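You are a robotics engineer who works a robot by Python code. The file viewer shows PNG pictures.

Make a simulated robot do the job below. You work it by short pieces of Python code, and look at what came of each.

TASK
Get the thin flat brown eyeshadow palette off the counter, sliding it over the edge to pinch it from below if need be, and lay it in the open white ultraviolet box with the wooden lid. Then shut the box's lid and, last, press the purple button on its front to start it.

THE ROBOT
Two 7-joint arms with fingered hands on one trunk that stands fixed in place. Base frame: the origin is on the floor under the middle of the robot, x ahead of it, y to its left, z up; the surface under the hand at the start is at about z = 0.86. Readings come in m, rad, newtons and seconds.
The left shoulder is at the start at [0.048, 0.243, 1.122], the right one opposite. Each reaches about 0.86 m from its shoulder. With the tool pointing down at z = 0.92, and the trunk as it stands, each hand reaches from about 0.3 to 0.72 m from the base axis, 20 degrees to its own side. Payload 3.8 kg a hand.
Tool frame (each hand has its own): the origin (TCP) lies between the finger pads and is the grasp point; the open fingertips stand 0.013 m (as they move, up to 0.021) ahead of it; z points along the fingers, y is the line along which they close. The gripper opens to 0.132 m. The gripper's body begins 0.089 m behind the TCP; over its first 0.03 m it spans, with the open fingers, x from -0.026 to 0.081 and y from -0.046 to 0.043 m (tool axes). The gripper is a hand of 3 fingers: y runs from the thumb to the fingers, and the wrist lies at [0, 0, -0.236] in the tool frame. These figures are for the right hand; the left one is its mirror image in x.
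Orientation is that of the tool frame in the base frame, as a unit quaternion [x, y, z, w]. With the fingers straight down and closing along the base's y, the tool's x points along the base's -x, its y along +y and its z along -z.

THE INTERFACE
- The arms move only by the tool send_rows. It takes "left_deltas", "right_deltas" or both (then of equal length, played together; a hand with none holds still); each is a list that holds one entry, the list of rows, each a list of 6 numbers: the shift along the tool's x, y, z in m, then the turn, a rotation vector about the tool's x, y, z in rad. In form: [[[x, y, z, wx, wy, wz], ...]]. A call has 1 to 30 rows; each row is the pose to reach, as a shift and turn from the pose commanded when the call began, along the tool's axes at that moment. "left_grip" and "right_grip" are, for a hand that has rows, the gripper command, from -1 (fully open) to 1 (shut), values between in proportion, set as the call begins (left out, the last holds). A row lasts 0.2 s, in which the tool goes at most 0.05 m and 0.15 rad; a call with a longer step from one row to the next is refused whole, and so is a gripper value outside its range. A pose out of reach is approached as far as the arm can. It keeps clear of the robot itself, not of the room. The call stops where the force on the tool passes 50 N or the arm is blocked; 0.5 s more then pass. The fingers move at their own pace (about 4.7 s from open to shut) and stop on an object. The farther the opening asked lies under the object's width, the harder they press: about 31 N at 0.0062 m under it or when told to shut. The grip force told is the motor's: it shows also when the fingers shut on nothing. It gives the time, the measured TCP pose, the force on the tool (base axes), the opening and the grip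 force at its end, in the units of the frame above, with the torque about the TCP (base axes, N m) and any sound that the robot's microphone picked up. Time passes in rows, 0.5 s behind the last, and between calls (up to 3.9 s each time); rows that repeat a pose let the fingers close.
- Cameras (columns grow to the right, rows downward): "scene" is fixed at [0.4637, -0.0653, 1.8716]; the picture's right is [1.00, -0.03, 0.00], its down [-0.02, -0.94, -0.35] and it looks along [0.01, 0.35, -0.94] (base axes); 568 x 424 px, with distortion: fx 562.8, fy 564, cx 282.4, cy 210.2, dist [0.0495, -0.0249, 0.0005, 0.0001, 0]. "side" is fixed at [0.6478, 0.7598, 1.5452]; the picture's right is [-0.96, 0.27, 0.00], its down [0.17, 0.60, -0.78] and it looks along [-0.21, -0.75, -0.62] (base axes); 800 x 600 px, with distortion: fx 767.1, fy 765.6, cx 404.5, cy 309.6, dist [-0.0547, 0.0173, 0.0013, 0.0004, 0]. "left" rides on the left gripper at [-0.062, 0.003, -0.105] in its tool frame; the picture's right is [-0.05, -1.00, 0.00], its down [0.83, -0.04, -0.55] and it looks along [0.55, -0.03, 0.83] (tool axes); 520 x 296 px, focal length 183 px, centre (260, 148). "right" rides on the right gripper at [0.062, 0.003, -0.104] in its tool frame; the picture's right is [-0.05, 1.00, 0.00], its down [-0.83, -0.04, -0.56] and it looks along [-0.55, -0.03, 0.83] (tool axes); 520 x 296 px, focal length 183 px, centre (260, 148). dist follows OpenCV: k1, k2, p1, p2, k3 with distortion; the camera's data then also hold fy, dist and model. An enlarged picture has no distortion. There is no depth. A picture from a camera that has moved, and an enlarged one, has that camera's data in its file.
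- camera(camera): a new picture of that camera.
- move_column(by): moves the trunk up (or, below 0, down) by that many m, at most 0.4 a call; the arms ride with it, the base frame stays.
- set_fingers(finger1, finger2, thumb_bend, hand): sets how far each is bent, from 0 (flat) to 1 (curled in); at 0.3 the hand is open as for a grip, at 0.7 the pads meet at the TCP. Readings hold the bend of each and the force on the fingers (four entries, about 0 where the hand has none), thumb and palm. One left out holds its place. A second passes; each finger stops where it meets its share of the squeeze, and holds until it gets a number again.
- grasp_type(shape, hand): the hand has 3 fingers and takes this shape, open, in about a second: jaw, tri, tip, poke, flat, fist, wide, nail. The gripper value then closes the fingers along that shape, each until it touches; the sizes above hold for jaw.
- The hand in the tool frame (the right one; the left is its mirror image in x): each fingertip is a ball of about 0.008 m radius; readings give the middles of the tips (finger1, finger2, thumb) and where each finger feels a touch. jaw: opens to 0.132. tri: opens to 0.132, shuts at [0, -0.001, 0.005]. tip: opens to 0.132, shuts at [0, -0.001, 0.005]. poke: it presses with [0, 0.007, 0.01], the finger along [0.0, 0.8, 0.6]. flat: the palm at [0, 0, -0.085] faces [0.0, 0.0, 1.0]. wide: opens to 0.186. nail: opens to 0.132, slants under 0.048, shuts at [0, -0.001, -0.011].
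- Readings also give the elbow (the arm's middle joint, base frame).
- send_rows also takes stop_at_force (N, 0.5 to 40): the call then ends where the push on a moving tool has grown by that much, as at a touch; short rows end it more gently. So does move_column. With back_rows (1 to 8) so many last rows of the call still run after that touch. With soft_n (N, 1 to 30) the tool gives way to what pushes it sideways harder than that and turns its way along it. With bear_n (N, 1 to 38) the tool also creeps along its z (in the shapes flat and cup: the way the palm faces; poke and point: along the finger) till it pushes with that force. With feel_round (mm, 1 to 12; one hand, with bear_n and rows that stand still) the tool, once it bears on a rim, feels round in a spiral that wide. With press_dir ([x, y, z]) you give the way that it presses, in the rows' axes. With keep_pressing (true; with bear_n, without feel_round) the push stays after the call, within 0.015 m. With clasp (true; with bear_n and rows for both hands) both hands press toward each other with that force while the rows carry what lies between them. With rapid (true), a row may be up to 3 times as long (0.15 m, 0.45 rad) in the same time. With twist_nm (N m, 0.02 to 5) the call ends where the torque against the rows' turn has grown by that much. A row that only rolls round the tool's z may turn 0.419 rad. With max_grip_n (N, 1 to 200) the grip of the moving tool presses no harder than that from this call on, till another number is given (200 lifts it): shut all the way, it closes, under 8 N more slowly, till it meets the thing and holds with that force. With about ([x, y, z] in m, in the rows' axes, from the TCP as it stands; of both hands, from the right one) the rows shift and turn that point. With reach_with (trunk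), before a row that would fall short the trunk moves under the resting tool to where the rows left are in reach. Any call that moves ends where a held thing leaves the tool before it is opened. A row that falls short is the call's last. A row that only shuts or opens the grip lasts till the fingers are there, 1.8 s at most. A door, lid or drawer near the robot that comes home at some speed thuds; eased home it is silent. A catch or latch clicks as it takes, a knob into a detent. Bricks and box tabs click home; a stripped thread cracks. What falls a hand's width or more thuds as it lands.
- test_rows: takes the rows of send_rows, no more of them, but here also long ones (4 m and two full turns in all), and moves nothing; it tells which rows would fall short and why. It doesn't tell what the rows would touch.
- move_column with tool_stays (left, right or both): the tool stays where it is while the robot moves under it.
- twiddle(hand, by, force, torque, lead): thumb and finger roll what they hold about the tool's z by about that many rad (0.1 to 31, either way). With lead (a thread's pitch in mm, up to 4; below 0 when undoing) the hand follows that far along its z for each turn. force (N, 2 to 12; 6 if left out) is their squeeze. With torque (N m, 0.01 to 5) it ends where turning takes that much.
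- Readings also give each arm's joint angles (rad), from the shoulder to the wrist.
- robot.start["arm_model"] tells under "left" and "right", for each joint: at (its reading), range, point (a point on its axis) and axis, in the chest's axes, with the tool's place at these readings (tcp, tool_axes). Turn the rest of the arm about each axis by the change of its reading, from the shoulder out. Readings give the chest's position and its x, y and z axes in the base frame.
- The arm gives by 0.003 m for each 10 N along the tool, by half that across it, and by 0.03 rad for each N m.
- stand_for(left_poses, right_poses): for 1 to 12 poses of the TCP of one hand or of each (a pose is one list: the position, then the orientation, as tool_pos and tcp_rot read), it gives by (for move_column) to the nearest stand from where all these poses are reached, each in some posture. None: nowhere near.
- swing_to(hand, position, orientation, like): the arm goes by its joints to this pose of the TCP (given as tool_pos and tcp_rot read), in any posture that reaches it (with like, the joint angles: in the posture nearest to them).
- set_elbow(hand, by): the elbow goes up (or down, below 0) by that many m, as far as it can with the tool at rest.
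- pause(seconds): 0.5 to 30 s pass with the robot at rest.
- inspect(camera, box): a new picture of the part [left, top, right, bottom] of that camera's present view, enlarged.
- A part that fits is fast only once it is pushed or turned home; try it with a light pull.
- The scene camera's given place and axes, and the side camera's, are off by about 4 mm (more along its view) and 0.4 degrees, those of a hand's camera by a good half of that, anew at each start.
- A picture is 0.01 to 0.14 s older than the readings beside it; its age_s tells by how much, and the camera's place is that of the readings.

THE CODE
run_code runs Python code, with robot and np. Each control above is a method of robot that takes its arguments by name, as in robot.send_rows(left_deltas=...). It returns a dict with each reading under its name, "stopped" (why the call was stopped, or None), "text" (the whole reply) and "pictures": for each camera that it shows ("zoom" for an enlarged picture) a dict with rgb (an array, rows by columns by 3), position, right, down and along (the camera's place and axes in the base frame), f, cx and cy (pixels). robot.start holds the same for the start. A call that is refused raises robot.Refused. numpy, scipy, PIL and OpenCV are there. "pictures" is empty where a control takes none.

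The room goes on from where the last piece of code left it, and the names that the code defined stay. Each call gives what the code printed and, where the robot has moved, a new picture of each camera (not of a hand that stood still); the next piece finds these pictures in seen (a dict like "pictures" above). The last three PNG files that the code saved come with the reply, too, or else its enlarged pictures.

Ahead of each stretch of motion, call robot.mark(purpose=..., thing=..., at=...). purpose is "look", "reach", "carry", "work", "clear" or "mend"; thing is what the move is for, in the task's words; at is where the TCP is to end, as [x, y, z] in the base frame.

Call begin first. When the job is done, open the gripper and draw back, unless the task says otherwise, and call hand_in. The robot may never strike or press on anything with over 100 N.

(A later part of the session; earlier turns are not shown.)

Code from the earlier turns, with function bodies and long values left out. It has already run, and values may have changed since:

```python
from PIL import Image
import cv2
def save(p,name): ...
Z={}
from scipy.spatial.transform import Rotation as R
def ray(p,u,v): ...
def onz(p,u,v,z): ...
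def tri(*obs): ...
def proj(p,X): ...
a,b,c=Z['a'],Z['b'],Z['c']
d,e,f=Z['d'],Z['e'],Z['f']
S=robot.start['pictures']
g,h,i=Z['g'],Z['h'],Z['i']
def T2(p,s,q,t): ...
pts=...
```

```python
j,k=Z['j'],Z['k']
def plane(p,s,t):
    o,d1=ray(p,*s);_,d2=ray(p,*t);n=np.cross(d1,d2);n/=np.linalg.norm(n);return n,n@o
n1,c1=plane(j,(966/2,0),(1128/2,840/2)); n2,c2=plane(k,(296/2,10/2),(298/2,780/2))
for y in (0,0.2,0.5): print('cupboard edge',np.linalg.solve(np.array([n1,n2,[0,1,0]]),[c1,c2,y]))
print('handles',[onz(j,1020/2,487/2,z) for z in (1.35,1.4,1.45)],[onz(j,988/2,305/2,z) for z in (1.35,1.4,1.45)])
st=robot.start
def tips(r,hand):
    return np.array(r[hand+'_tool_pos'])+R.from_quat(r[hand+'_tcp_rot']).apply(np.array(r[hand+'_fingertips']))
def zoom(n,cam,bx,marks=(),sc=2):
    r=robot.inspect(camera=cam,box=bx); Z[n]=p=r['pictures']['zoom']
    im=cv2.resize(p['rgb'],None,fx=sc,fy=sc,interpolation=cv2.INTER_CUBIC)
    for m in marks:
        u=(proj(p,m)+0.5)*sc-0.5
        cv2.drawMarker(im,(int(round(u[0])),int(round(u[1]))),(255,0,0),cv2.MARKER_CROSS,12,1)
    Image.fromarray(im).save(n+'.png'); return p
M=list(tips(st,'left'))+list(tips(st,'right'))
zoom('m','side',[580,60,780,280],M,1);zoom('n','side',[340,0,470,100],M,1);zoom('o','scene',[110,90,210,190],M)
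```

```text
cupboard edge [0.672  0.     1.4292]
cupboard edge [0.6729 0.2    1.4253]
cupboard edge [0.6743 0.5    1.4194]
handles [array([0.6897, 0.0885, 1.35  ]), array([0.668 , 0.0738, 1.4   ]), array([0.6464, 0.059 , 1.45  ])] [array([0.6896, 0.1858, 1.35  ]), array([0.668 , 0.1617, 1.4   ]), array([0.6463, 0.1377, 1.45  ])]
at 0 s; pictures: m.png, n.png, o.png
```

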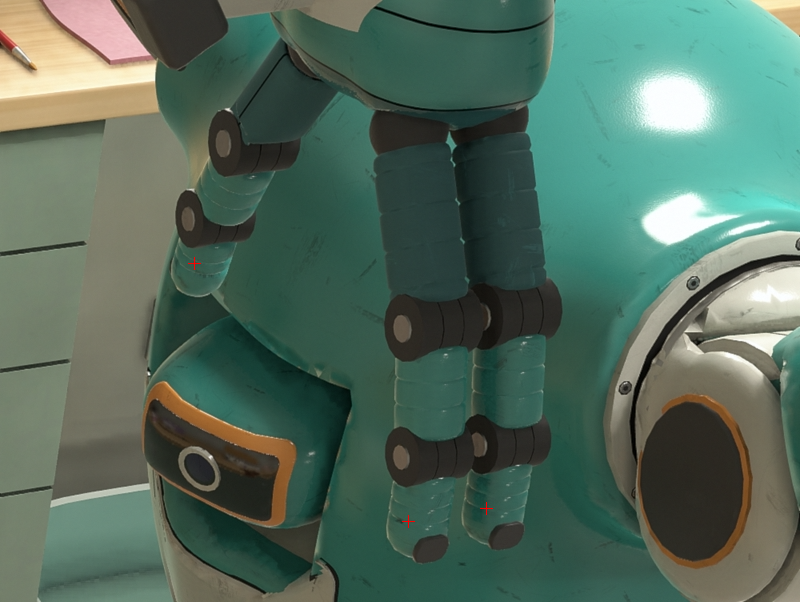

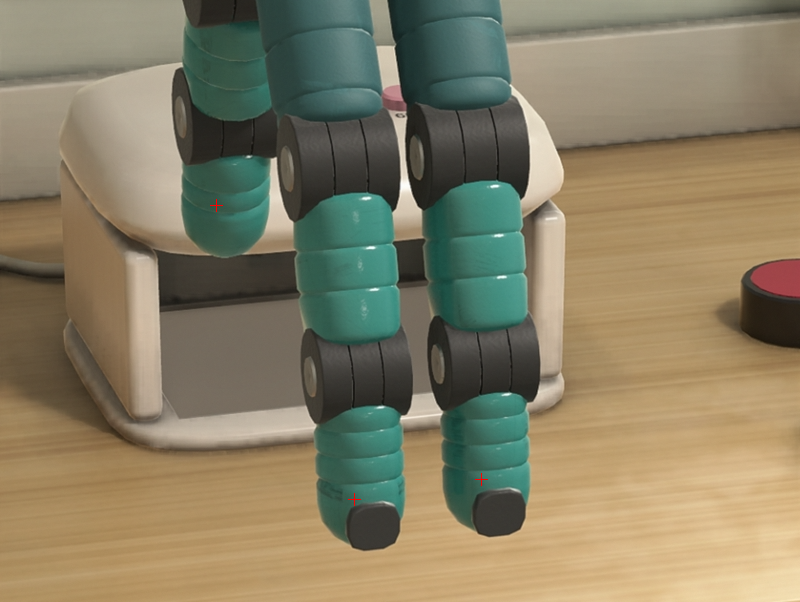

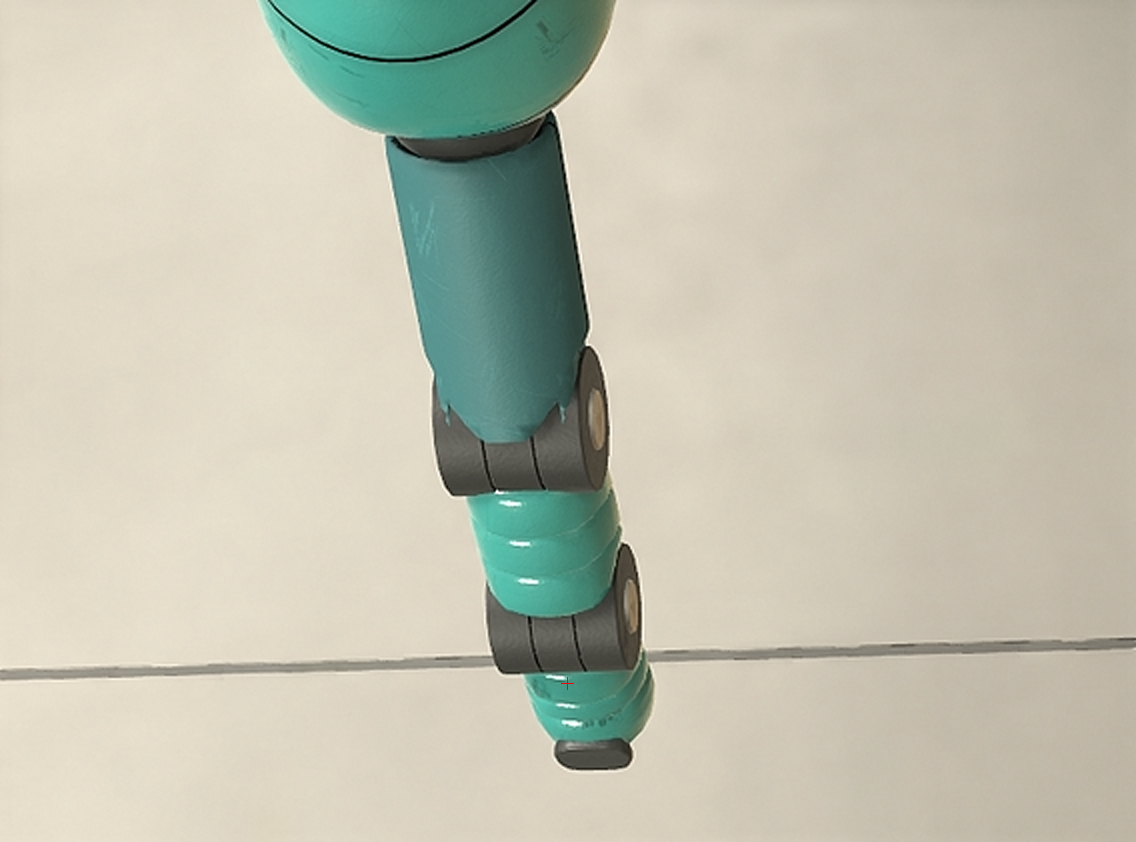

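```python
from scipy.optimize import least_squares
# observations: (camera key, picture, u, v, point name)
OBS=[];KNOWN={}
def add(name,*o):
    for cam,p,u,v in o: OBS.append((cam,p,u,v,name))
for n,(s,t,u) in enumerate([((170,166.5),(566,473),(348.5,123)),((267.5,190),(311,473),(293,219.5)),((223.5,365),(320.5,131.5),(141,179)),((123.5,340),(549.5,132.5),(184,78))]):
    add('P%d'%n,('scene',a,*s),('side',b,*t),('right',d,*u))
rim={'FLa':((358,122),(1150,717)),'FLb':((386,75),(1113,795)),'BLb':((724,66),(583,912)),'BLa':((757,108),(520,855)),
'BRa':((818,655),(438,238)),'BRb':((783,708),(472,182)),'FRb':((437,718),(922,98)),'FRa':((403,668),(982,140))}
for n,(s,t) in rim.items():
    if n[:2]!='FL': add(n,('scene',g,s[0]/2,s[1]/2),('side',h,t[0]/2,t[1]/2))
for n,(s,t) in {'tabL':((1047,135),(637,365)),'tabR':((1070,288),(632,220)),'tabbaseL':((1018,155),(672,422)),'lidTR':((1052,640),(684,46))}.items(): add(n,('scene',g,s[0]/2,s[1]/2),('side',i,t[0]/2,t[1]/2))
add('button',('scene',a,305,293),('side',b,173,226),('right',d,192,262.5))
KNOWN.update({'l%d'%n:M[n] for n in range(6)})
add('l0',('side',Z['m'],416,532));add('l1',('side',Z['m'],493,519));add('l2',('side',Z['m'],197,271),('scene',Z['o'],592/2,700/2))
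add('l3',('side',Z['n'],487,492));add('l4',('side',Z['n'],361,503));add('l5',('side',Z['n'],226,215))
def corr(p,x):
    q=dict(p);B=np.array([p['right'],p['down'],p['along']]).T
    B2=B@R.from_rotvec(x[3:]).as_matrix()
    q['position']=p['position']+B@x[:3];q['right'],q['down'],q['along']=B2.T;return q
CAMS=['scene','side','right','left']
def BA():
    names=sorted({o[4] for o in OBS}-set(KNOWN))
    X0=[tri(*[(o[1],o[2],o[3]) for o in OBS if o[4]==n])[0] for n in names]
    def res(x):
        C={c:x[6*n:6*n+6] for n,c in enumerate(CAMS)};P=dict(KNOWN);P.update({n:x[24+3*m:27+3*m] for m,n in enumerate(names)})
        r=[]
        for c in CAMS:
            s=1 if c in('scene','side') else .6
            r+=list(C[c][:3]/(np.array([.003,.003,.005])*s))+list(C[c][3:]/(.005*s))
        for cam,p,u,v,n in OBS:
            o,dd=ray(corr(p,C[cam]),u,v); r+=list(np.cross(P[n]-o,dd)/(.0012 if n in KNOWN else .0007))
        return np.array(r)
    s=least_squares(res,np.r_[np.zeros(24),np.ravel(X0)],loss='soft_l1')
    return {c:s.x[6*n:6*n+6] for n,c in enumerate(CAMS)},{n:s.x[24+3*m:27+3*m] for m,n in enumerate(names)},s.cost
C,P,cost=BA();print(cost);print(C)
for n in P: print(n,P[n])
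cs=lambda p:corr(p,C['scene']); cd=lambda p:corr(p,C['side'])
def ony(p,u,v,y):
    o,dd=ray(p,u,v); return o+dd*(y-o[1])/dd[1]
print('pal bottom',ony(cd(b),312,499,P['P1'][1]),ony(cd(b),563,500,P['P0'][1]))
print('edge',onz(cs(a),139,0,0.86),onz(cd(b),428,0,0.86))
print('cam housing',[onz(cs(j),436/2,100/2,z) for z in (1.34,1.36,1.38)])
print('lid left edge',[ony(cd(i),u/2,v/2,0.319) for u,v in [(945,1140),(745,810),(680,820),(905,1155)]])
```

```text
12.858567284546297
{'scene': array([-0.0007, -0.0017,  0.0023, -0.0001, -0.0057,  0.0019]), 'side': array([-0.0015, -0.002 ,  0.0012,  0.0003,  0.0008, -0.0027]), 'right': array([ 0.0005,  0.0019,  0.0006, -0.0024,  0.0004,  0.0008]), 'left': array([ 0.,  0.,  0.,  0., -0., -0.])}
BLa [0.6798 0.2975 0.9457]
BLb [0.6705 0.3124 0.9447]
BRa [0.6808 0.1254 0.9426]
BRb [0.6707 0.1099 0.9427]
FRa [0.5581 0.1251 0.9411]
FRb [0.5681 0.1096 0.9428]
P0 [0.4554 0.2629 0.8773]
P1 [0.5221 0.2443 0.8771]
P2 [0.4871 0.1224 0.8792]
P3 [0.4209 0.1408 0.879 ]
button [0.5429 0.165  0.8982]
lidTR [0.713  0.1031 1.0638]
tabL [0.7215 0.2319 1.0892]
tabR [0.7216 0.1896 1.0889]
tabbaseL [0.718  0.232  1.0741]
pal bottom [0.5223 0.2443 0.866 ] [0.4561 0.2629 0.8659]
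edge [0.4343 0.3997 0.86  ] [0.4337 0.0553 0.86  ]
cam housing [array([0.4006, 0.327 , 1.34  ]), array([0.403 , 0.3123, 1.36  ]), array([0.4053, 0.2976, 1.38  ])]
lid left edge [array([0.6921, 0.319 , 0.9617]), array([0.7112, 0.319 , 1.0623]), array([0.7218, 0.319 , 1.0631]), array([0.6998, 0.319 , 0.9599])]
at 0 s; pictures: none, as the robot has not moved
```

```python
from scipy.spatial.transform import Slerp
from scipy.interpolate import PchipInterpolator
last=robot.start
def pose(hand='left'): return np.array(last[hand+'_tool_pos'],float),R.from_quat(last[hand+'_tcp_rot'])
def rows_to(ps,base=None,hand='left'):
    p0,R0=base or pose(hand)
    return [list(map(float,np.r_[R0.inv().apply(np.array(p)-p0),(R0.inv()*r).as_rotvec()])) for p,r in ps]
def path(wps,v=0.04,w=0.12,base=None,hand='left'):
    W=[base or pose(hand)]+[(np.array(p,float),r) for p,r in wps]
    s=np.r_[0,np.cumsum([max(np.linalg.norm(W[n+1][0]-W[n][0])/v,(W[n][1].inv()*W[n+1][1]).magnitude()/w,1e-3) for n in range(len(W)-1)])]
    fp=PchipInterpolator(s,np.array([x[0] for x in W]));fr=Slerp(s,R.concatenate([x[1] for x in W]))
    N=int(np.ceil(s[-1]))+2
    while True:
        sp=np.minimum(1,np.minimum(np.arange(1,N+1),np.arange(N,0,-1))/2.5);t=np.clip(np.cumsum(sp)/sp.sum()*s[-1],0,s[-1])
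        out=[(fp(x),fr(x)) for x in t];A=[W[0]]+out
        if max(np.linalg.norm(A[n+1][0]-A[n][0]) for n in range(N))<0.049 and max((A[n][1].inv()*A[n+1][1]).magnitude() for n in range(N))<0.145: return out
        N+=1
def show(r,hand='left'):
    print('t',r['t'],'stopped',r['stopped'])
    for k in ['tool_pos','tcp_rot','force','moment','width','grip_force','finger forces','fingertips','joint angles','elbow']: print(' ',k,r[hand+'_'+k])
    for l in r['text'].split('\n'):
        if not l.startswith(('left_','right_','t:','chest axes')) or 'touch' in l: print(' ',l)
def send(ps,base=None,hand='left',grip=None,quiet=False,**kw):
    global last
    kw[hand+'_deltas']=[rows_to(ps,base,hand)]
    if grip is not None: kw[hand+'_grip']=float(grip)
    last=robot.send_rows(**kw)
    if not quiet: show(last,hand)
    return last
DOWN=R.from_quat([0,1,0,0])
def Rz(dg): return R.from_euler('z',dg,degrees=True)
def Ry(dg): return R.from_euler('y',dg,degrees=True)
Rg=Rz(-15.9)*DOWN
pc=np.mean([P['P%d'%n] for n in range(4)],axis=0);print(pc)
FW=Rz(-90)*DOWN
seq=[((0.464,0.195,0.95),Rg),((0.464,0.195,0.875),Rg),((0.47,0.195,0.99),Rg),((0.602,0.211,0.99),DOWN),((0.602,0.211,0.89),DOWN),((0.602,0.211,1.0),DOWN),
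((0.65,0.211,1.14),Ry(-35)*FW),((0.72,0.211,1.08),Ry(-35)*FW),((0.6,0.211,1.06),Ry(-45)*FW),((0.545,0.211,0.96),Ry(-55)*FW),((0.50,0.165,0.9),Ry(-40)*FW)]
print(robot.test_rows(left_deltas=[rows_to(seq)])['text'])
print(robot.stand_for(left_poses=[list(p)+list(r.as_quat()) for p,r in seq])['text'])
```

```text
[0.4714 0.1926 0.8781]
left hand would fall short: row 1, 2, 3, 4, 5, 6, 7, 8, 9, 11 (row 1: joint 2 at its end (1 is at the shoulder); short by 0.003 m and 0.0 rad; another posture of the arm reaches the last pose; with reach_with the robot looks for a place from which the rows are in reach)
left fingertips at the last pose, as now bent (base frame): [[0.559, 0.154, 0.943], [0.559, 0.178, 0.943], [0.444, 0.166, 0.848]]
by: 0.0
at 0 s; pictures: scene, side
```

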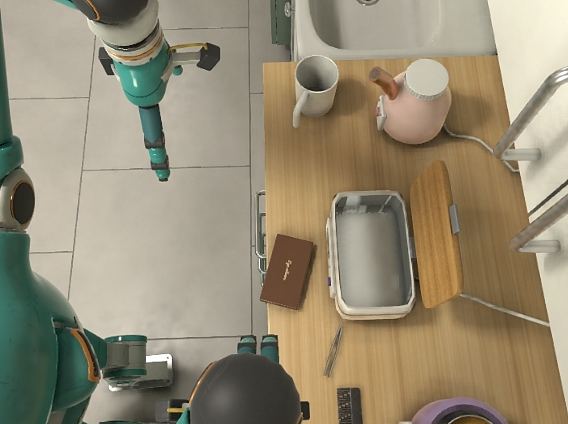

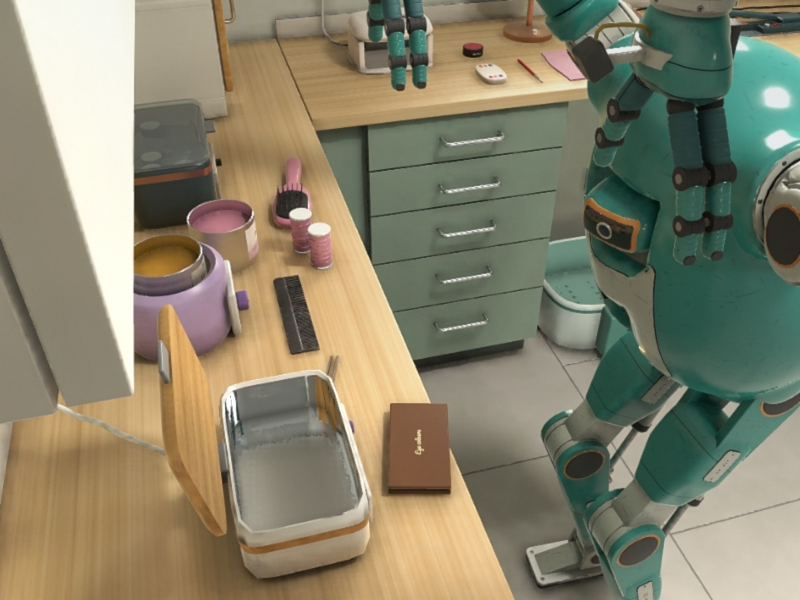

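```python
AM=robot.start['arm_model']['left']
q0=np.array(AM['at']);LO,HI=np.array(AM['range']).T;PT=np.array(AM['point']);AX=np.array(AM['axis']);AX/=np.linalg.norm(AX,axis=1)[:,None]
def fk(q,r=None):
    r=r or last
    Rm=np.array(r['chest axes']).T;t=np.array(r['chest position'],float);pts=[]
    for n in range(7):
        pts.append(Rm@PT[n]+t)
        Q=R.from_rotvec(AX[n]*(q[n]-q0[n])).as_matrix()
        t=t+Rm@(PT[n]-Q@PT[n]);Rm=Rm@Q
    return Rm@np.array(AM['tcp'])+t,R.from_matrix(Rm@np.array(AM['tool_axes']).T),np.array(pts)
print(fk(q0)[0],fk(q0)[1].as_quat(),fk(q0)[2])
def ik(p,r,qs,wt=0.01):
    def res(q):
        x,rr,_=fk(q);return np.r_[(x-p)*3,(rr*r.inv()).as_rotvec(),wt*(q-qs)]
    s=least_squares(res,np.clip(qs,LO+.06,HI-.06),bounds=(LO+.05,HI-.05));return s.x,np.linalg.norm(s.fun[:6])
rng=np.random.default_rng(0)
for n in range(16):
    q,e_=ik(np.array(seq[0][0]),seq[0][1],rng.uniform(LO,HI))
    if e_<.004: print(q.round(2),fk(q)[2][3])
print('follow');q=q0.copy()
for p,r in path([seq[0]]):
    q,e_=ik(p,r,q);print(q.round(2),round(e_,3),fk(q)[2][3])
```

```text
[0.3199 0.302  1.2407] [-0.      1.     -0.      0.0002] [[0.0412 0.1745 1.1233]
 [0.0486 0.2431 1.122 ]
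 [0.0552 0.312  1.1895]
 [0.0935 0.4583 1.3597]
 [0.1694 0.4211 1.4124]
 [0.3198 0.302  1.4771]
 [0.3199 0.302  1.422 ]]
[ 2.69  0.99 -2.52  1.92  2.29 -0.86  2.08] [0.2797 0.3484 1.3646]
[ 1.38  1.   -0.65  1.92 -1.65  1.96 -0.72] [0.3188 0.4324 1.0762]
[ 2.65 -0.35  2.44  1.92 -1.84 -1.3   0.43] [ 0.2553 -0.0067  1.2576]
[ 2.69 -0.3   2.52  1.92 -1.89 -1.24  0.45] [0.2547 0.0011 1.2751]
[ 1.6   1.16 -0.99  1.93 -1.51  1.71 -0.72] [0.312  0.4489 1.1429]
[ 2.65 -0.35  2.44  1.92 -1.84 -1.3   0.43] [ 0.2555 -0.0067  1.2575]
[ 2.33  1.21 -1.97  1.93 -1.2   1.19 -0.83] [0.2931 0.4188 1.2868]
[ 1.86  1.24 -1.34  1.94 -1.4   1.51 -0.74] [0.3051 0.4481 1.1999]
follow
[ 0.34  2.37  0.62  1.74 -0.66  1.85 -0.91] 0.0 [0.0974 0.4566 1.3604]
[ 0.29  2.37  0.62  1.79 -0.67  1.77 -0.92] 0.0 [0.1049 0.4549 1.3601]
[ 0.22  2.39  0.62  1.84 -0.69  1.66 -0.94] 0.0 [0.116  0.4501 1.3612]
[ 0.13  2.42  0.62  1.88 -0.71  1.55 -0.96] 0.0 [0.1294 0.4423 1.3632]
[ 0.04  2.46  0.63  1.9  -0.73  1.44 -0.99] 0.0 [0.1454 0.4319 1.3651]
[-0.05  2.51  0.64  1.9  -0.75  1.33 -1.01] 0.0 [0.164  0.4192 1.3657]
[-0.24  2.52  0.77  1.89 -0.83  1.29 -0.98] 0.0 [0.1913 0.4187 1.3495]
[-0.46  2.52  0.96  1.87 -0.95  1.28 -0.94] 0.0 [0.2201 0.4209 1.3237]
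[-0.78  2.52  1.26  1.82 -1.12  1.34 -0.88] 0.001 [0.2502 0.428  1.2798]
[-1.08  2.52  1.56  1.81 -1.29  1.41 -0.85] 0.025 [0.2652 0.4391 1.2335]
[-1.1   2.52  1.56  1.82 -1.31  1.38 -0.86] 0.047 [0.2659 0.4403 1.2288]
at 0 s; pictures: none, as the robot has not moved
```

```python
pre=np.array([0.464,0.195,0.985])
print(robot.test_rows(left_deltas=[rows_to(path([(pre,Rg),((0.464,0.195,0.875),Rg)]))])['text'])
for seed in ([1.3,1.2,-0.7,1.93,-1.51,1.9,-0.72],[1.6,1.3,-1.0,1.93,-1.4,1.7,-0.72],[1.9,1.3,-1.4,1.94,-1.3,1.5,-0.74]):
    q1,e_=ik(pre,Rg,np.array(seed));print('goal',q1.round(2),e_)
    for t in np.linspace(0,1,9):
        x,rr,pp=fk(q0+(q1-q0)*t);print('  ',x.round(3),rr.apply([0,0,1]).round(2),pp[3].round(2),pp[5].round(2))
q=q1
for p,r in seq:
    q,e_=ik(np.array(p),r,q);print(p,q.round(2),round(e_,3),fk(q)[2][3])
print('mug',onz(cs(j),628/2,145/2,0.96),onz(cs(j),586/2,245/2,0.93))
```

```text
left hand would fall short: row 11, 12, 13 (row 11: joint 1, 2 at its end (1 is at the shoulder); short by 0.037 m and 0.0 rad; another posture of the arm reaches the last pose; with reach_with the robot looks for a place from which the rows are in reach)
left fingertips at the last pose, as now bent (base frame): [[0.495, 0.264, 0.869], [0.472, 0.27, 0.869], [0.443, 0.124, 0.87]]
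goal [ 1.5   1.06 -0.71  1.9  -1.55  1.94 -0.7 ] 4.198587227526377e-05
   [0.32  0.302 1.241] [ 0. -0. -1.] [0.09 0.46 1.36] [0.32 0.3  1.48]
   [0.33  0.354 1.218] [ 0.03 -0.06 -1.  ] [0.09 0.5  1.32] [0.32 0.37 1.45]
   [0.343 0.388 1.181] [ 0.04 -0.12 -0.99] [0.09 0.53 1.28] [0.33 0.42 1.42]
   [0.362 0.4   1.138] [ 0.03 -0.17 -0.99] [0.11 0.54 1.23] [0.36 0.44 1.37]
   [0.386 0.391 1.093] [-0.   -0.2  -0.98] [0.15 0.55 1.19] [0.39 0.44 1.32]
   [0.411 0.361 1.052] [-0.04 -0.19 -0.98] [0.19 0.54 1.15] [0.42 0.41 1.28]
   [0.435 0.315 1.02 ] [-0.06 -0.16 -0.99] [0.23 0.52 1.13] [0.45 0.35 1.25]
   [0.453 0.258 0.998] [-0.05 -0.09 -0.99] [0.28 0.48 1.11] [0.47 0.28 1.23]
   [0.464 0.195 0.985] [ 0. -0. -1.] [0.32 0.43 1.11] [0.46 0.2  1.22]
goal [ 1.69  1.18 -1.01  1.91 -1.43  1.74 -0.72] 2.684961407701436e-05
   [0.32  0.302 1.241] [ 0. -0. -1.] [0.09 0.46 1.36] [0.32 0.3  1.48]
   [0.332 0.351 1.218] [ 0.04 -0.07 -1.  ] [0.08 0.49 1.32] [0.32 0.37 1.45]
   [0.348 0.382 1.183] [ 0.06 -0.14 -0.99] [0.09 0.52 1.28] [0.33 0.42 1.42]
   [0.369 0.392 1.14 ] [ 0.05 -0.2  -0.98] [0.11 0.54 1.24] [0.36 0.44 1.37]
   [0.393 0.379 1.097] [ 0.02 -0.23 -0.97] [0.14 0.54 1.2 ] [0.39 0.43 1.33]
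   [0.418 0.347 1.057] [-0.01 -0.23 -0.97] [0.18 0.54 1.18] [0.42 0.4  1.29]
   [0.44  0.301 1.026] [-0.04 -0.19 -0.98] [0.23 0.52 1.16] [0.45 0.35 1.26]
   [0.455 0.248 1.002] [-0.04 -0.11 -0.99] [0.27 0.49 1.16] [0.47 0.27 1.24]
   [0.464 0.195 0.985] [ 0. -0. -1.] [0.31 0.45 1.17] [0.46 0.2  1.22]
goal [ 1.96  1.26 -1.38  1.91 -1.32  1.54 -0.76] 1.4413267465758001e-05
   [0.32  0.302 1.241] [ 0. -0. -1.] [0.09 0.46 1.36] [0.32 0.3  1.48]
   [0.334 0.35  1.219] [ 0.05 -0.09 -0.99] [0.08 0.49 1.33] [0.32 0.37 1.45]
   [0.353 0.378 1.183] [ 0.08 -0.18 -0.98] [0.08 0.52 1.29] [0.33 0.42 1.41]
   [0.376 0.383 1.14 ] [ 0.07 -0.24 -0.97] [0.1  0.54 1.25] [0.36 0.44 1.37]
   [0.403 0.365 1.096] [ 0.04 -0.29 -0.96] [0.14 0.54 1.22] [0.39 0.43 1.32]
   [0.427 0.328 1.058] [ 0.   -0.29 -0.96] [0.18 0.54 1.2 ] [0.43 0.4  1.28]
   [0.446 0.28  1.027] [-0.03 -0.24 -0.97] [0.22 0.52 1.19] [0.45 0.34 1.26]
   [0.457 0.233 1.003] [-0.04 -0.14 -0.99] [0.27 0.48 1.2 ] [0.47 0.27 1.24]
   [0.464 0.195 0.985] [ 0. -0. -1.] [0.3  0.45 1.22] [0.46 0.19 1.22]
(0.464, 0.195, 0.95) [ 1.91  1.24 -1.41  1.94 -1.38  1.47 -0.75] 0.0 [0.3039 0.4465 1.2092]
(0.464, 0.195, 0.875) [ 1.79  1.2  -1.47  1.94 -1.51  1.35 -0.72] 0.0 [0.3127 0.4448 1.1758]
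(0.47, 0.195, 0.99) [ 1.97  1.25 -1.37  1.89 -1.31  1.55 -0.78] 0.0 [0.3026 0.4428 1.224 ]
(0.602, 0.211, 0.99) [ 1.98  0.98 -1.42  1.23 -1.35  1.6  -0.89] 0.0 [0.3522 0.3747 1.2102]
(0.602, 0.211, 0.89) [ 1.83  0.95 -1.47  1.27 -1.43  1.43 -0.87] 0.0 [0.3575 0.3788 1.1643]
(0.602, 0.211, 1.0) [ 2.    0.98 -1.42  1.22 -1.35  1.62 -0.9 ] 0.0 [0.3518 0.3733 1.2143]
(0.65, 0.211, 1.14) [ 2.16  1.18 -1.37  1.55 -1.67  1.37 -2.26] 0.0 [0.3071 0.4156 1.2661]
(0.72, 0.211, 1.08) [ 2.06  1.03 -1.41  1.28 -1.72  1.22 -2.38] 0.0 [0.342  0.3816 1.2337]
(0.6, 0.211, 1.06) [ 1.97  1.35 -1.37  2.04 -2.03  1.23 -1.88] 0.0 [0.2773 0.4663 1.2296]
(0.545, 0.211, 0.96) [ 1.66  1.38 -1.43  2.37 -2.64  1.28 -1.47] 0.0 [0.2685 0.4884 1.1703]
(0.5, 0.165, 0.9) [ 1.68  1.2  -1.45  2.35 -2.41  1.37 -1.45] 0.0 [0.3082 0.4528 1.1516]
mug [0.5379 0.5505 0.96  ] [0.4958 0.4615 0.93  ]
at 0 s; pictures: scene, side
```

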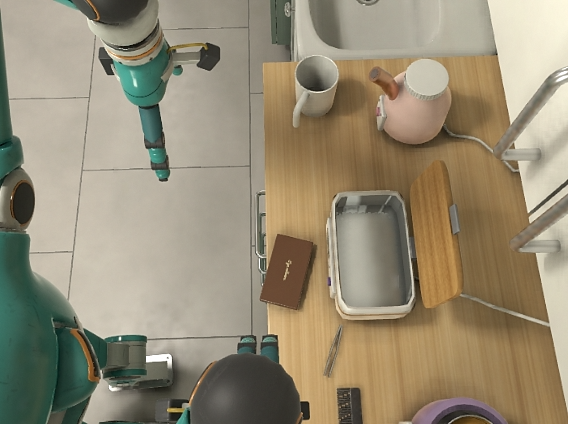

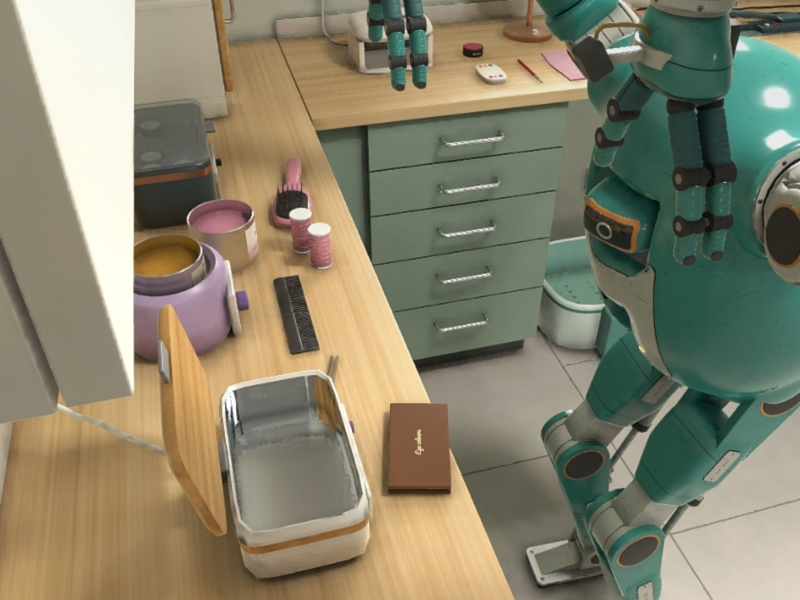

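```python
pre=np.array([0.465,0.1945,0.96])
robot.mark(purpose='reach',thing='eyeshadow palette',at=[0.465,0.1945,0.878])
last=robot.swing_to(hand='left',position=pre.tolist(),orientation=Rg.as_quat().tolist(),like=[1.75,1.2,-1.15,1.93,-1.43,1.63,-0.72]);show(last)
last=robot.grasp_type(shape='wide',hand='left');show(last)
```

```text
t 3.7 stopped None
  tool_pos [0.4659, 0.1939, 0.9605]
  tcp_rot [0.139, 0.99, 0.0, 0.001]
  force [-0.2, 1.1, -0.7]
  moment [-0.05, 0.0, -0.01]
  width 0.1317
  grip_force 0.0
  finger forces [0.0, 0.0, 0.0, 0.0, 0.1, 0.0]
  fingertips [[-0.0121, 0.0738, 0.0051], [0.0116, 0.074, 0.0052], [0.0005, -0.0743, 0.0037]]
  joint angles [1.733, 1.206, -1.143, 1.922, -1.438, 1.63, -0.73]
  elbow [0.3095, 0.447, 1.1738]
  trunk travel left (down, up): [-0.427, 0.055]
  chest position: [0.022, 0.0007, 1.1302]
t 4.6 stopped None
  tool_pos [0.4658, 0.1939, 0.9605]
  tcp_rot [0.139, 0.99, 0.0, 0.001]
  force [-0.1, -0.5, 0.6]
  moment [0.03, 0.01, 0.0]
  width 0.1855
  grip_force 0.1
  finger forces [0.1, 0.0, 0.1, 0.0, 0.0, 0.1]
  fingertips [[-0.0116, 0.1011, -0.0118], [0.0116, 0.1017, -0.012], [-0.0002, -0.1017, -0.0159]]
  joint angles [1.733, 1.206, -1.141, 1.922, -1.438, 1.63, -0.731]
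  elbow [0.3101, 0.4519, 1.177]
  trunk travel left (down, up): [-0.427, 0.055]
  chest position: [0.0222, 0.0006, 1.1302]
at 5 s; pictures: scene, left, side
```

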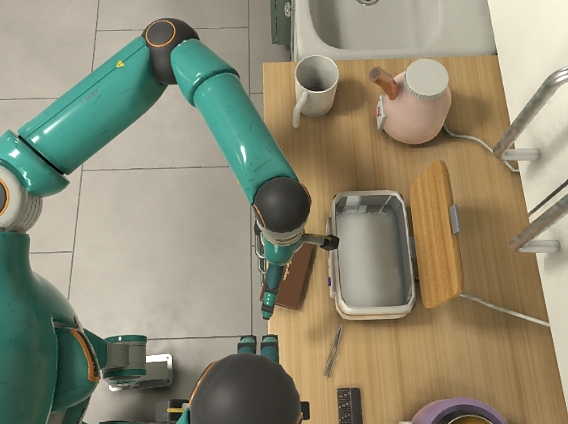

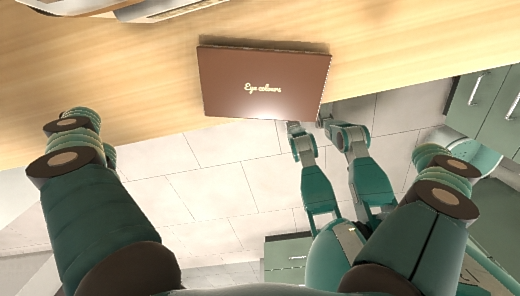

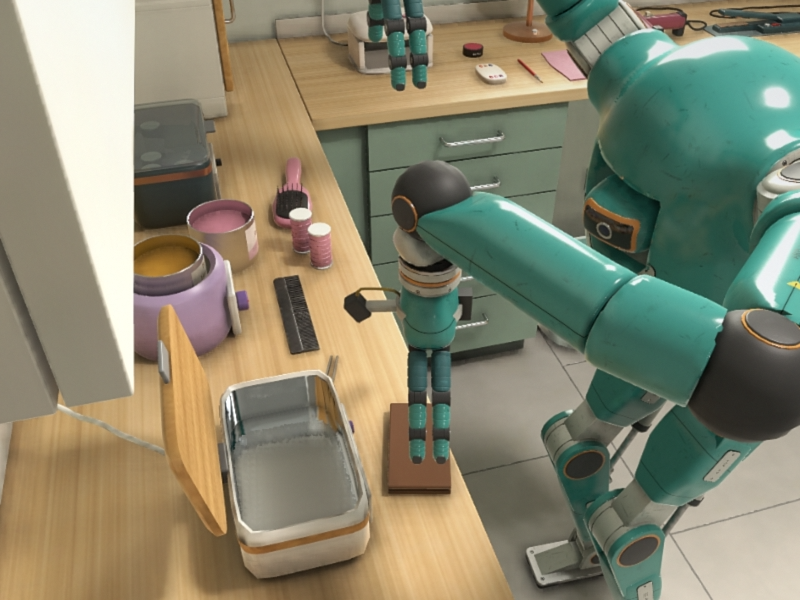

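```python
M2=list(tips(last,'left'))+[P['P%d'%n] for n in range(4)]
zoom('p','left',[180,30,350,130],M2,2);zoom('q','side',[330,270,500,500],M2,1);zoom('r','right',[310,20,450,130],M2,2)
print({k:v for k,v in Z['p'].items() if k!='rgb'})
```

```text
{'position': array([0.5274, 0.1803, 1.0644]), 'right': array([-0.2224, -0.975 ,  0.0022]), 'down': array([-0.811 ,  0.1864,  0.5546]), 'along': array([-0.5411,  0.1215, -0.8321]), 'f': 542.7, 'cx': 245.2, 'cy': 349.3, 'age_s': 0.021}
at 5 s; pictures: p.png, q.png, r.png
```

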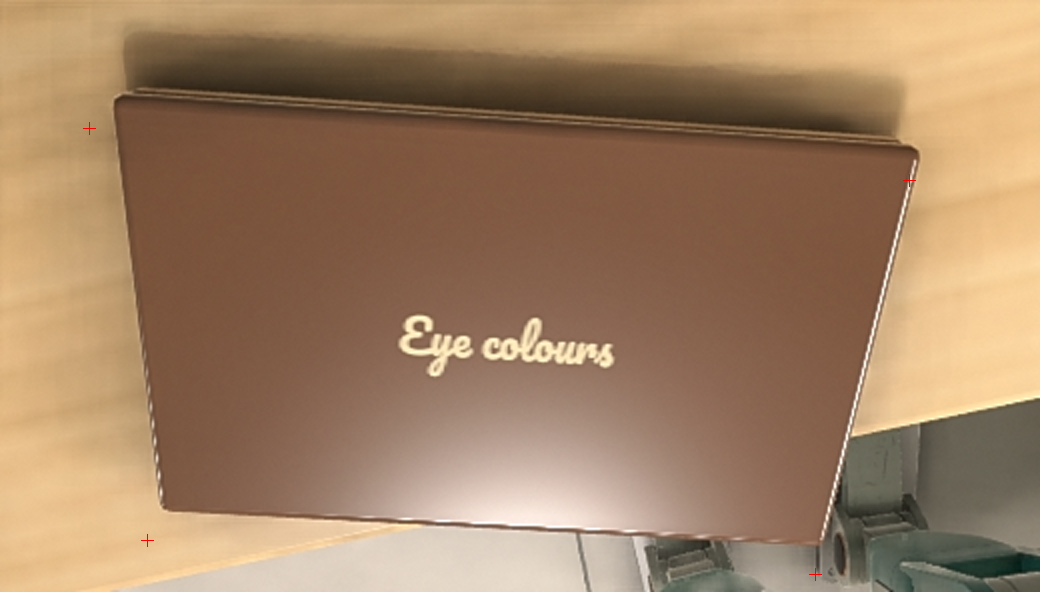

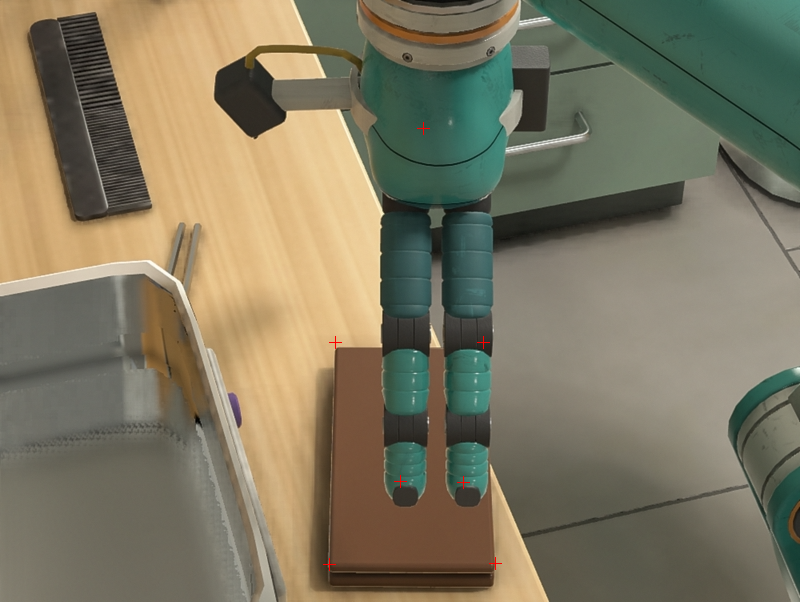

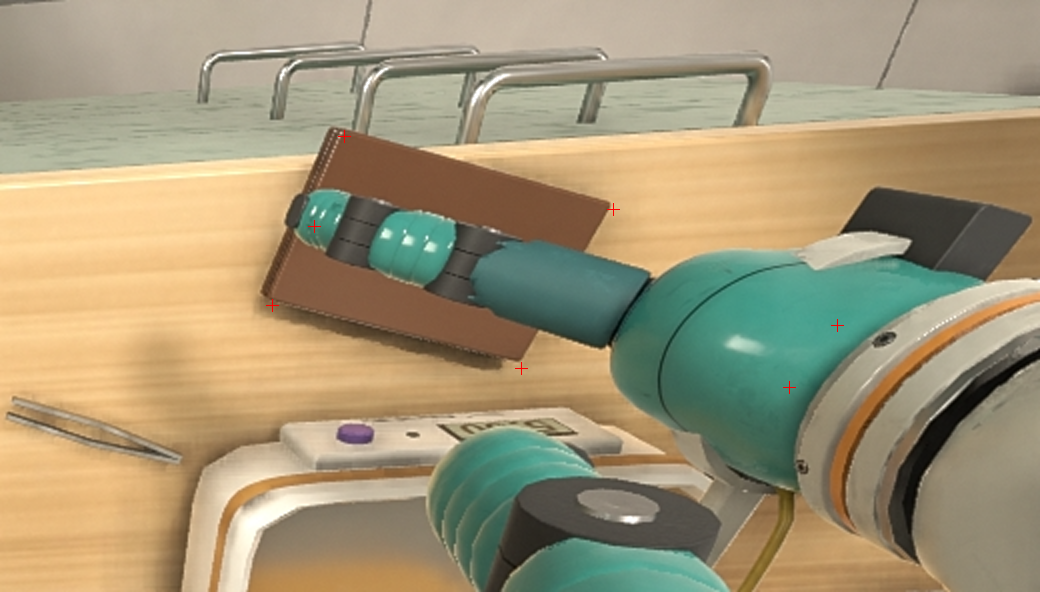

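```python
p_=Z['p']
for n,(u,v) in {'P1':(114,96),'P2':(921,147),'P3':(824,545),'P0':(161,511)}.items():
    add(n,('left',p_,u/2,v/2));print(n,onz(p_,u/2,v/2,0.874))
KNOWN.update({'m%d'%n:M2[n] for n in range(3)})
add('m0',('side',Z['q'],404.5,484));add('m1',('side',Z['q'],466,484));add('m2',('right',Z['r'],318/2,218/2))
C,P,cost=BA();print(cost);print(C)
for n in P: print(n,P[n])
pc=np.mean([P['P%d'%n] for n in range(4)],axis=0);print(pc,np.linalg.norm(P['P1']-P['P2']),np.linalg.norm(P['P1']-P['P0']))
L=P['P1']-P['P2']+P['P0']-P['P3'];print(np.degrees(np.arctan2(L[0],L[1])))
print('edge',onz(corr(p_,C['left']),420/2,525/2,0.863),onz(corr(p_,C['left']),1039/2,397/2,0.863))
```

```text
P1 [0.5251 0.2397 0.874 ]
P2 [0.4902 0.1187 0.874 ]
P3 [0.4239 0.1375 0.874 ]
P0 [0.459  0.2593 0.874 ]
16.46459165483393
{'scene': array([-0.0005, -0.0019, -0.0001, -0.0018, -0.0053,  0.0034]), 'side': array([-0.0023, -0.0026, -0.0011, -0.0014,  0.001 , -0.0014]), 'right': array([-0.0006,  0.0013,  0.0013, -0.0025, -0.0013,  0.0006]), 'left': array([-0.0015,  0.0035, -0.0003, -0.0008, -0.0006, -0.0002])}
BLa [0.6814 0.2966 0.9432]
BLb [0.6721 0.3115 0.9422]
BRa [0.6822 0.1237 0.9402]
BRb [0.672  0.1082 0.9403]
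FRa [0.5589 0.1236 0.9386]
FRb [0.5689 0.1081 0.9403]
P0 [0.4558 0.2622 0.8742]
P1 [0.5227 0.2432 0.8739]
P2 [0.4876 0.121  0.8762]
P3 [0.4211 0.1397 0.8759]
button [0.5436 0.1638 0.8954]
lidTR [0.7144 0.1014 1.0623]
tabL [0.7231 0.2307 1.0879]
tabR [0.7231 0.1882 1.0876]
tabbaseL [0.7196 0.2308 1.0727]
[0.4718 0.1915 0.875 ] 0.12718073979406944 0.06960252408208414
15.927789531895234
edge [0.4371 0.2169 0.863 ] [0.4364 0.0952 0.863 ]
at 5 s; pictures: none, as the robot has not moved
```

```python
gw=lambda w:1-2*w/0.186
robot.mark(purpose='reach',thing='eyeshadow palette',at=[0.4655,0.1925,0.877])
send(path([((0.4655,0.1925,0.890),Rg)],v=0.015),grip=gw(0.142))
M2=list(tips(last,'left'))+[P['P%d'%n] for n in range(4)]
zoom('p','left',[60,30,460,250],M2,2);zoom('q','side',[340,370,500,520],M2,1);
```

```text
t 6.4 stopped None
  tool_pos [0.4632, 0.1946, 0.8894]
  tcp_rot [0.139, 0.99, 0.0, 0.001]
  force [-0.3, 0.9, -0.4]
  moment [0.0, -0.02, -0.01]
  width 0.1333
  grip_force 0.0
  finger forces [0.1, 0.1, 0.0, 0.0, 0.0, 0.0]
  fingertips [[-0.012, 0.0768, 0.0023], [0.0123, 0.0765, 0.0033], [0.0, -0.0779, 0.0023]]
  joint angles [1.609, 1.175, -1.196, 1.941, -1.569, 1.52, -0.719]
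  elbow [0.3092, 0.452, 1.1394]
  left joints allow a turn about the tool's z of: [2.269, -3.665]
  trunk travel left (down, up): [-0.427, 0.055]
  chest position: [0.0222, 0.0006, 1.1302]
at 7 s; pictures: scene, left, side, p.png, q.png
```

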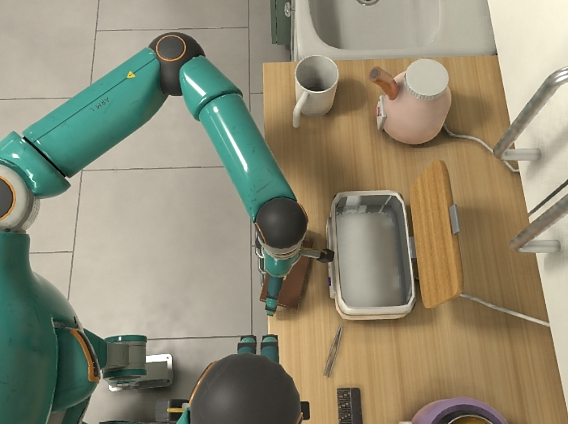

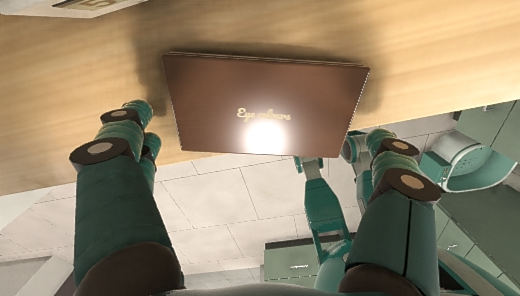

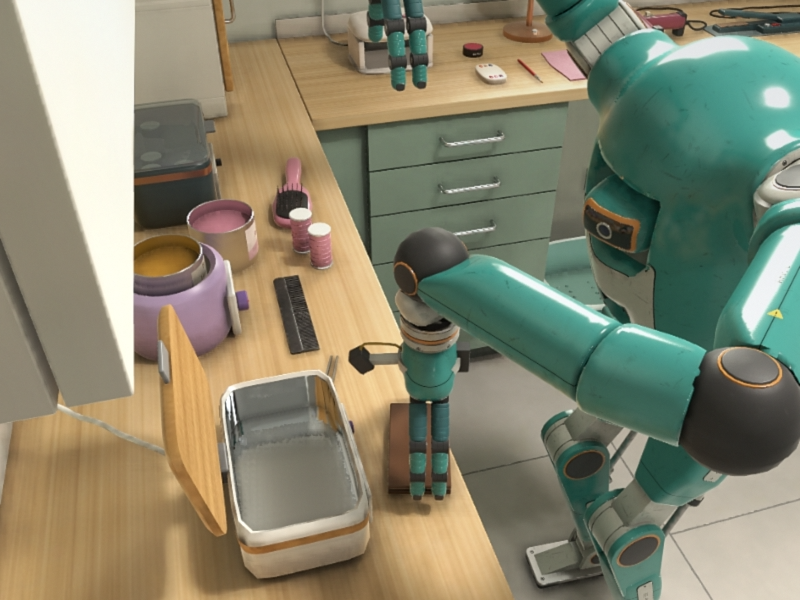

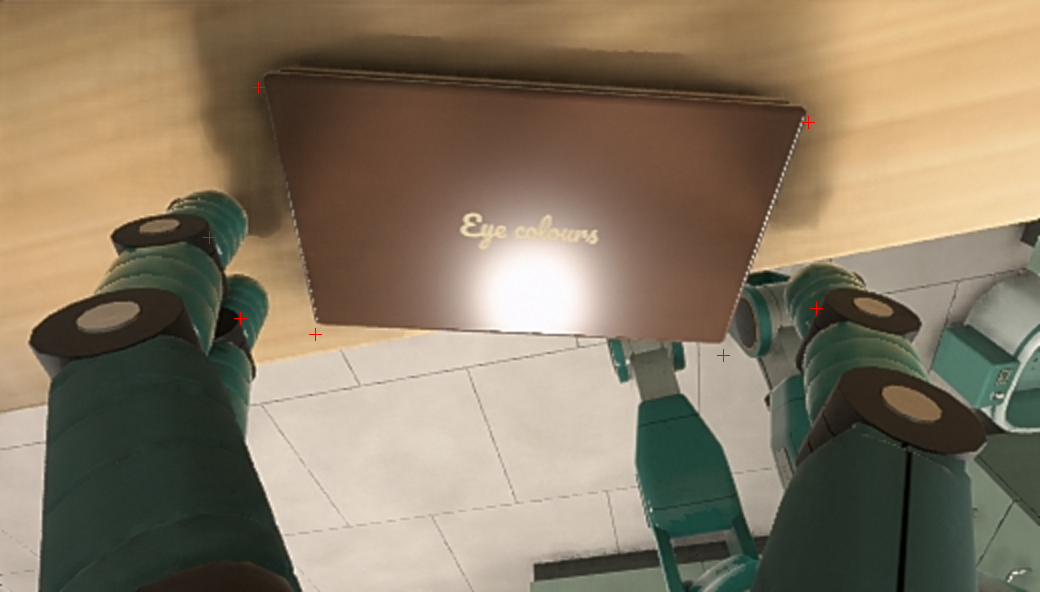

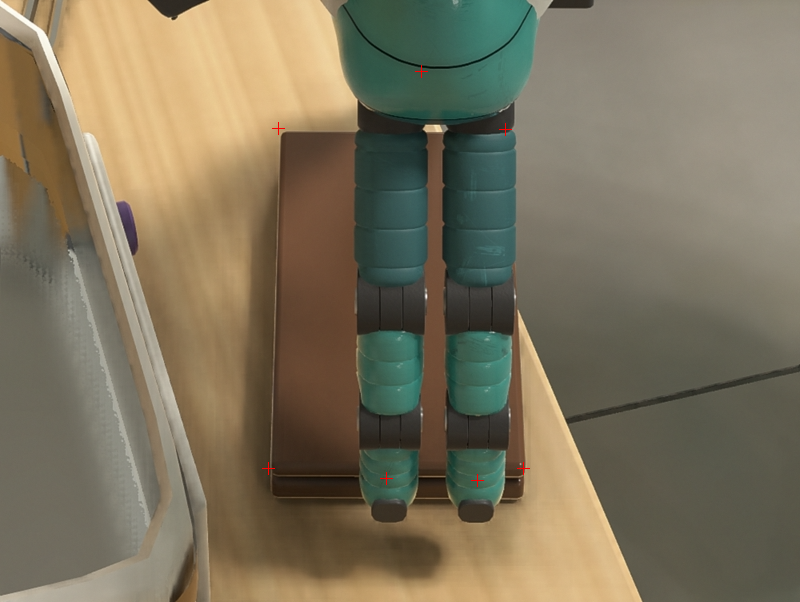

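```python
send([((0.4652,0.1932,z),Rg) for z in (0.885,0.881,0.878,0.876,0.8745,0.873,0.8715,0.870,0.8685)],stop_at_force=3)
```

```text
t 9.4 stopped stopped in row 9 (left hand): the force on the tool changed by as much as was asked; the commanded pose now lies on the row's line, as far along as the tool got
  tool_pos [0.4674, 0.1917, 0.87]
  tcp_rot [0.139, 0.99, 0.001, 0.001]
  force [0.2, 0.3, 1.1]
  moment [0.05, -0.03, 0.01]
  width 0.1394
  grip_force 0.0
  finger forces [0.5, 0.4, 0.0, 0.1, 0.6, 0.1]
  fingertips [[-0.012, 0.0791, 0.0036], [0.0124, 0.0795, 0.0028], [0.0003, -0.0803, 0.0013]]
  joint angles [1.58, 1.15, -1.213, 1.927, -1.609, 1.494, -0.717]
  elbow [0.3168, 0.4456, 1.1325]
  left_touch: [[-0.0124, 0.0784, 0.0099], [0.0125, 0.0797, 0.0098], [0.0, -0.0804, 0.0103]]
  left joints allow a turn about the tool's z of: [2.269, -3.665]
  trunk travel left (down, up): [-0.427, 0.054]
  chest position: [0.0221, 0.0006, 1.1302]
  stopped in row 9 (left hand): the force on the tool changed by as much as was asked; the commanded pose now lies on the row's line, as far along as the tool got
at 9 s; pictures: scene, left, side
```

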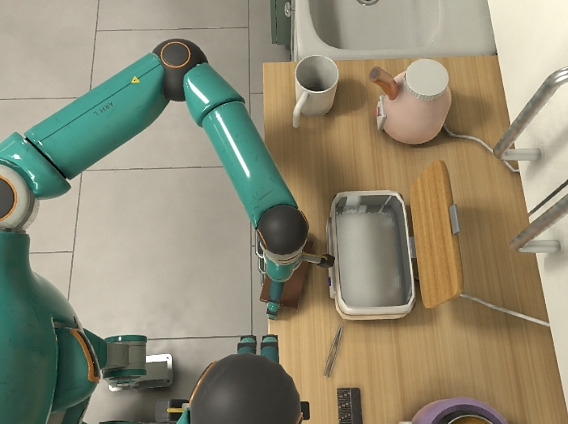

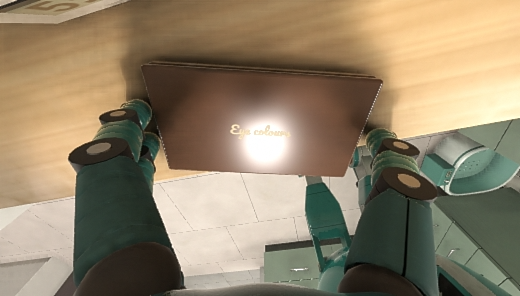

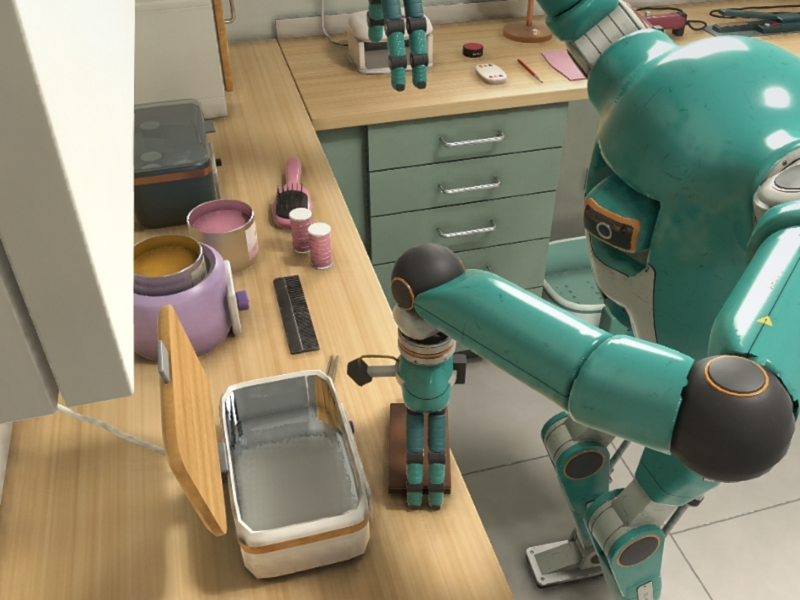

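```python
send([((0.4664,0.1922,z),Rg) for z in (0.872,0.8735,0.874,0.874,0.874,0.874,0.874)],grip=1,max_grip_n=14)
zoom('q','side',[340,370,500,520],[],1);zoom('p','left',[60,30,460,250],[],2)
```

```text
t 11.0 stopped None
  tool_pos [0.4654, 0.1916, 0.8741]
  tcp_rot [0.139, 0.99, -0.001, -0.004]
  force [0.5, 0.7, -1.0]
  moment [-0.03, 0.02, 0.0]
  width 0.1255
  grip_force 13.7
  finger forces [6.9, 7.0, 0.0, 0.0, 13.6, 0.0]
  fingertips [[-0.0123, 0.0686, 0.0044], [0.012, 0.0694, 0.0053], [0.0003, -0.0716, 0.0054]]
  joint angles [1.585, 1.154, -1.206, 1.925, -1.592, 1.503, -0.723]
  elbow [0.3136, 0.4509, 1.1343]
  left_touch: [[-0.0114, 0.0629, 0.0033], [0.012, 0.0631, 0.0026], [0.0, -0.0654, -0.0006]]
  left joints allow a turn about the tool's z of: [2.269, -3.665]
  trunk travel left (down, up): [-0.427, 0.054]
  chest position: [0.0222, 0.0006, 1.1302]
at 11 s; pictures: scene, left, side, q.png, p.png
```

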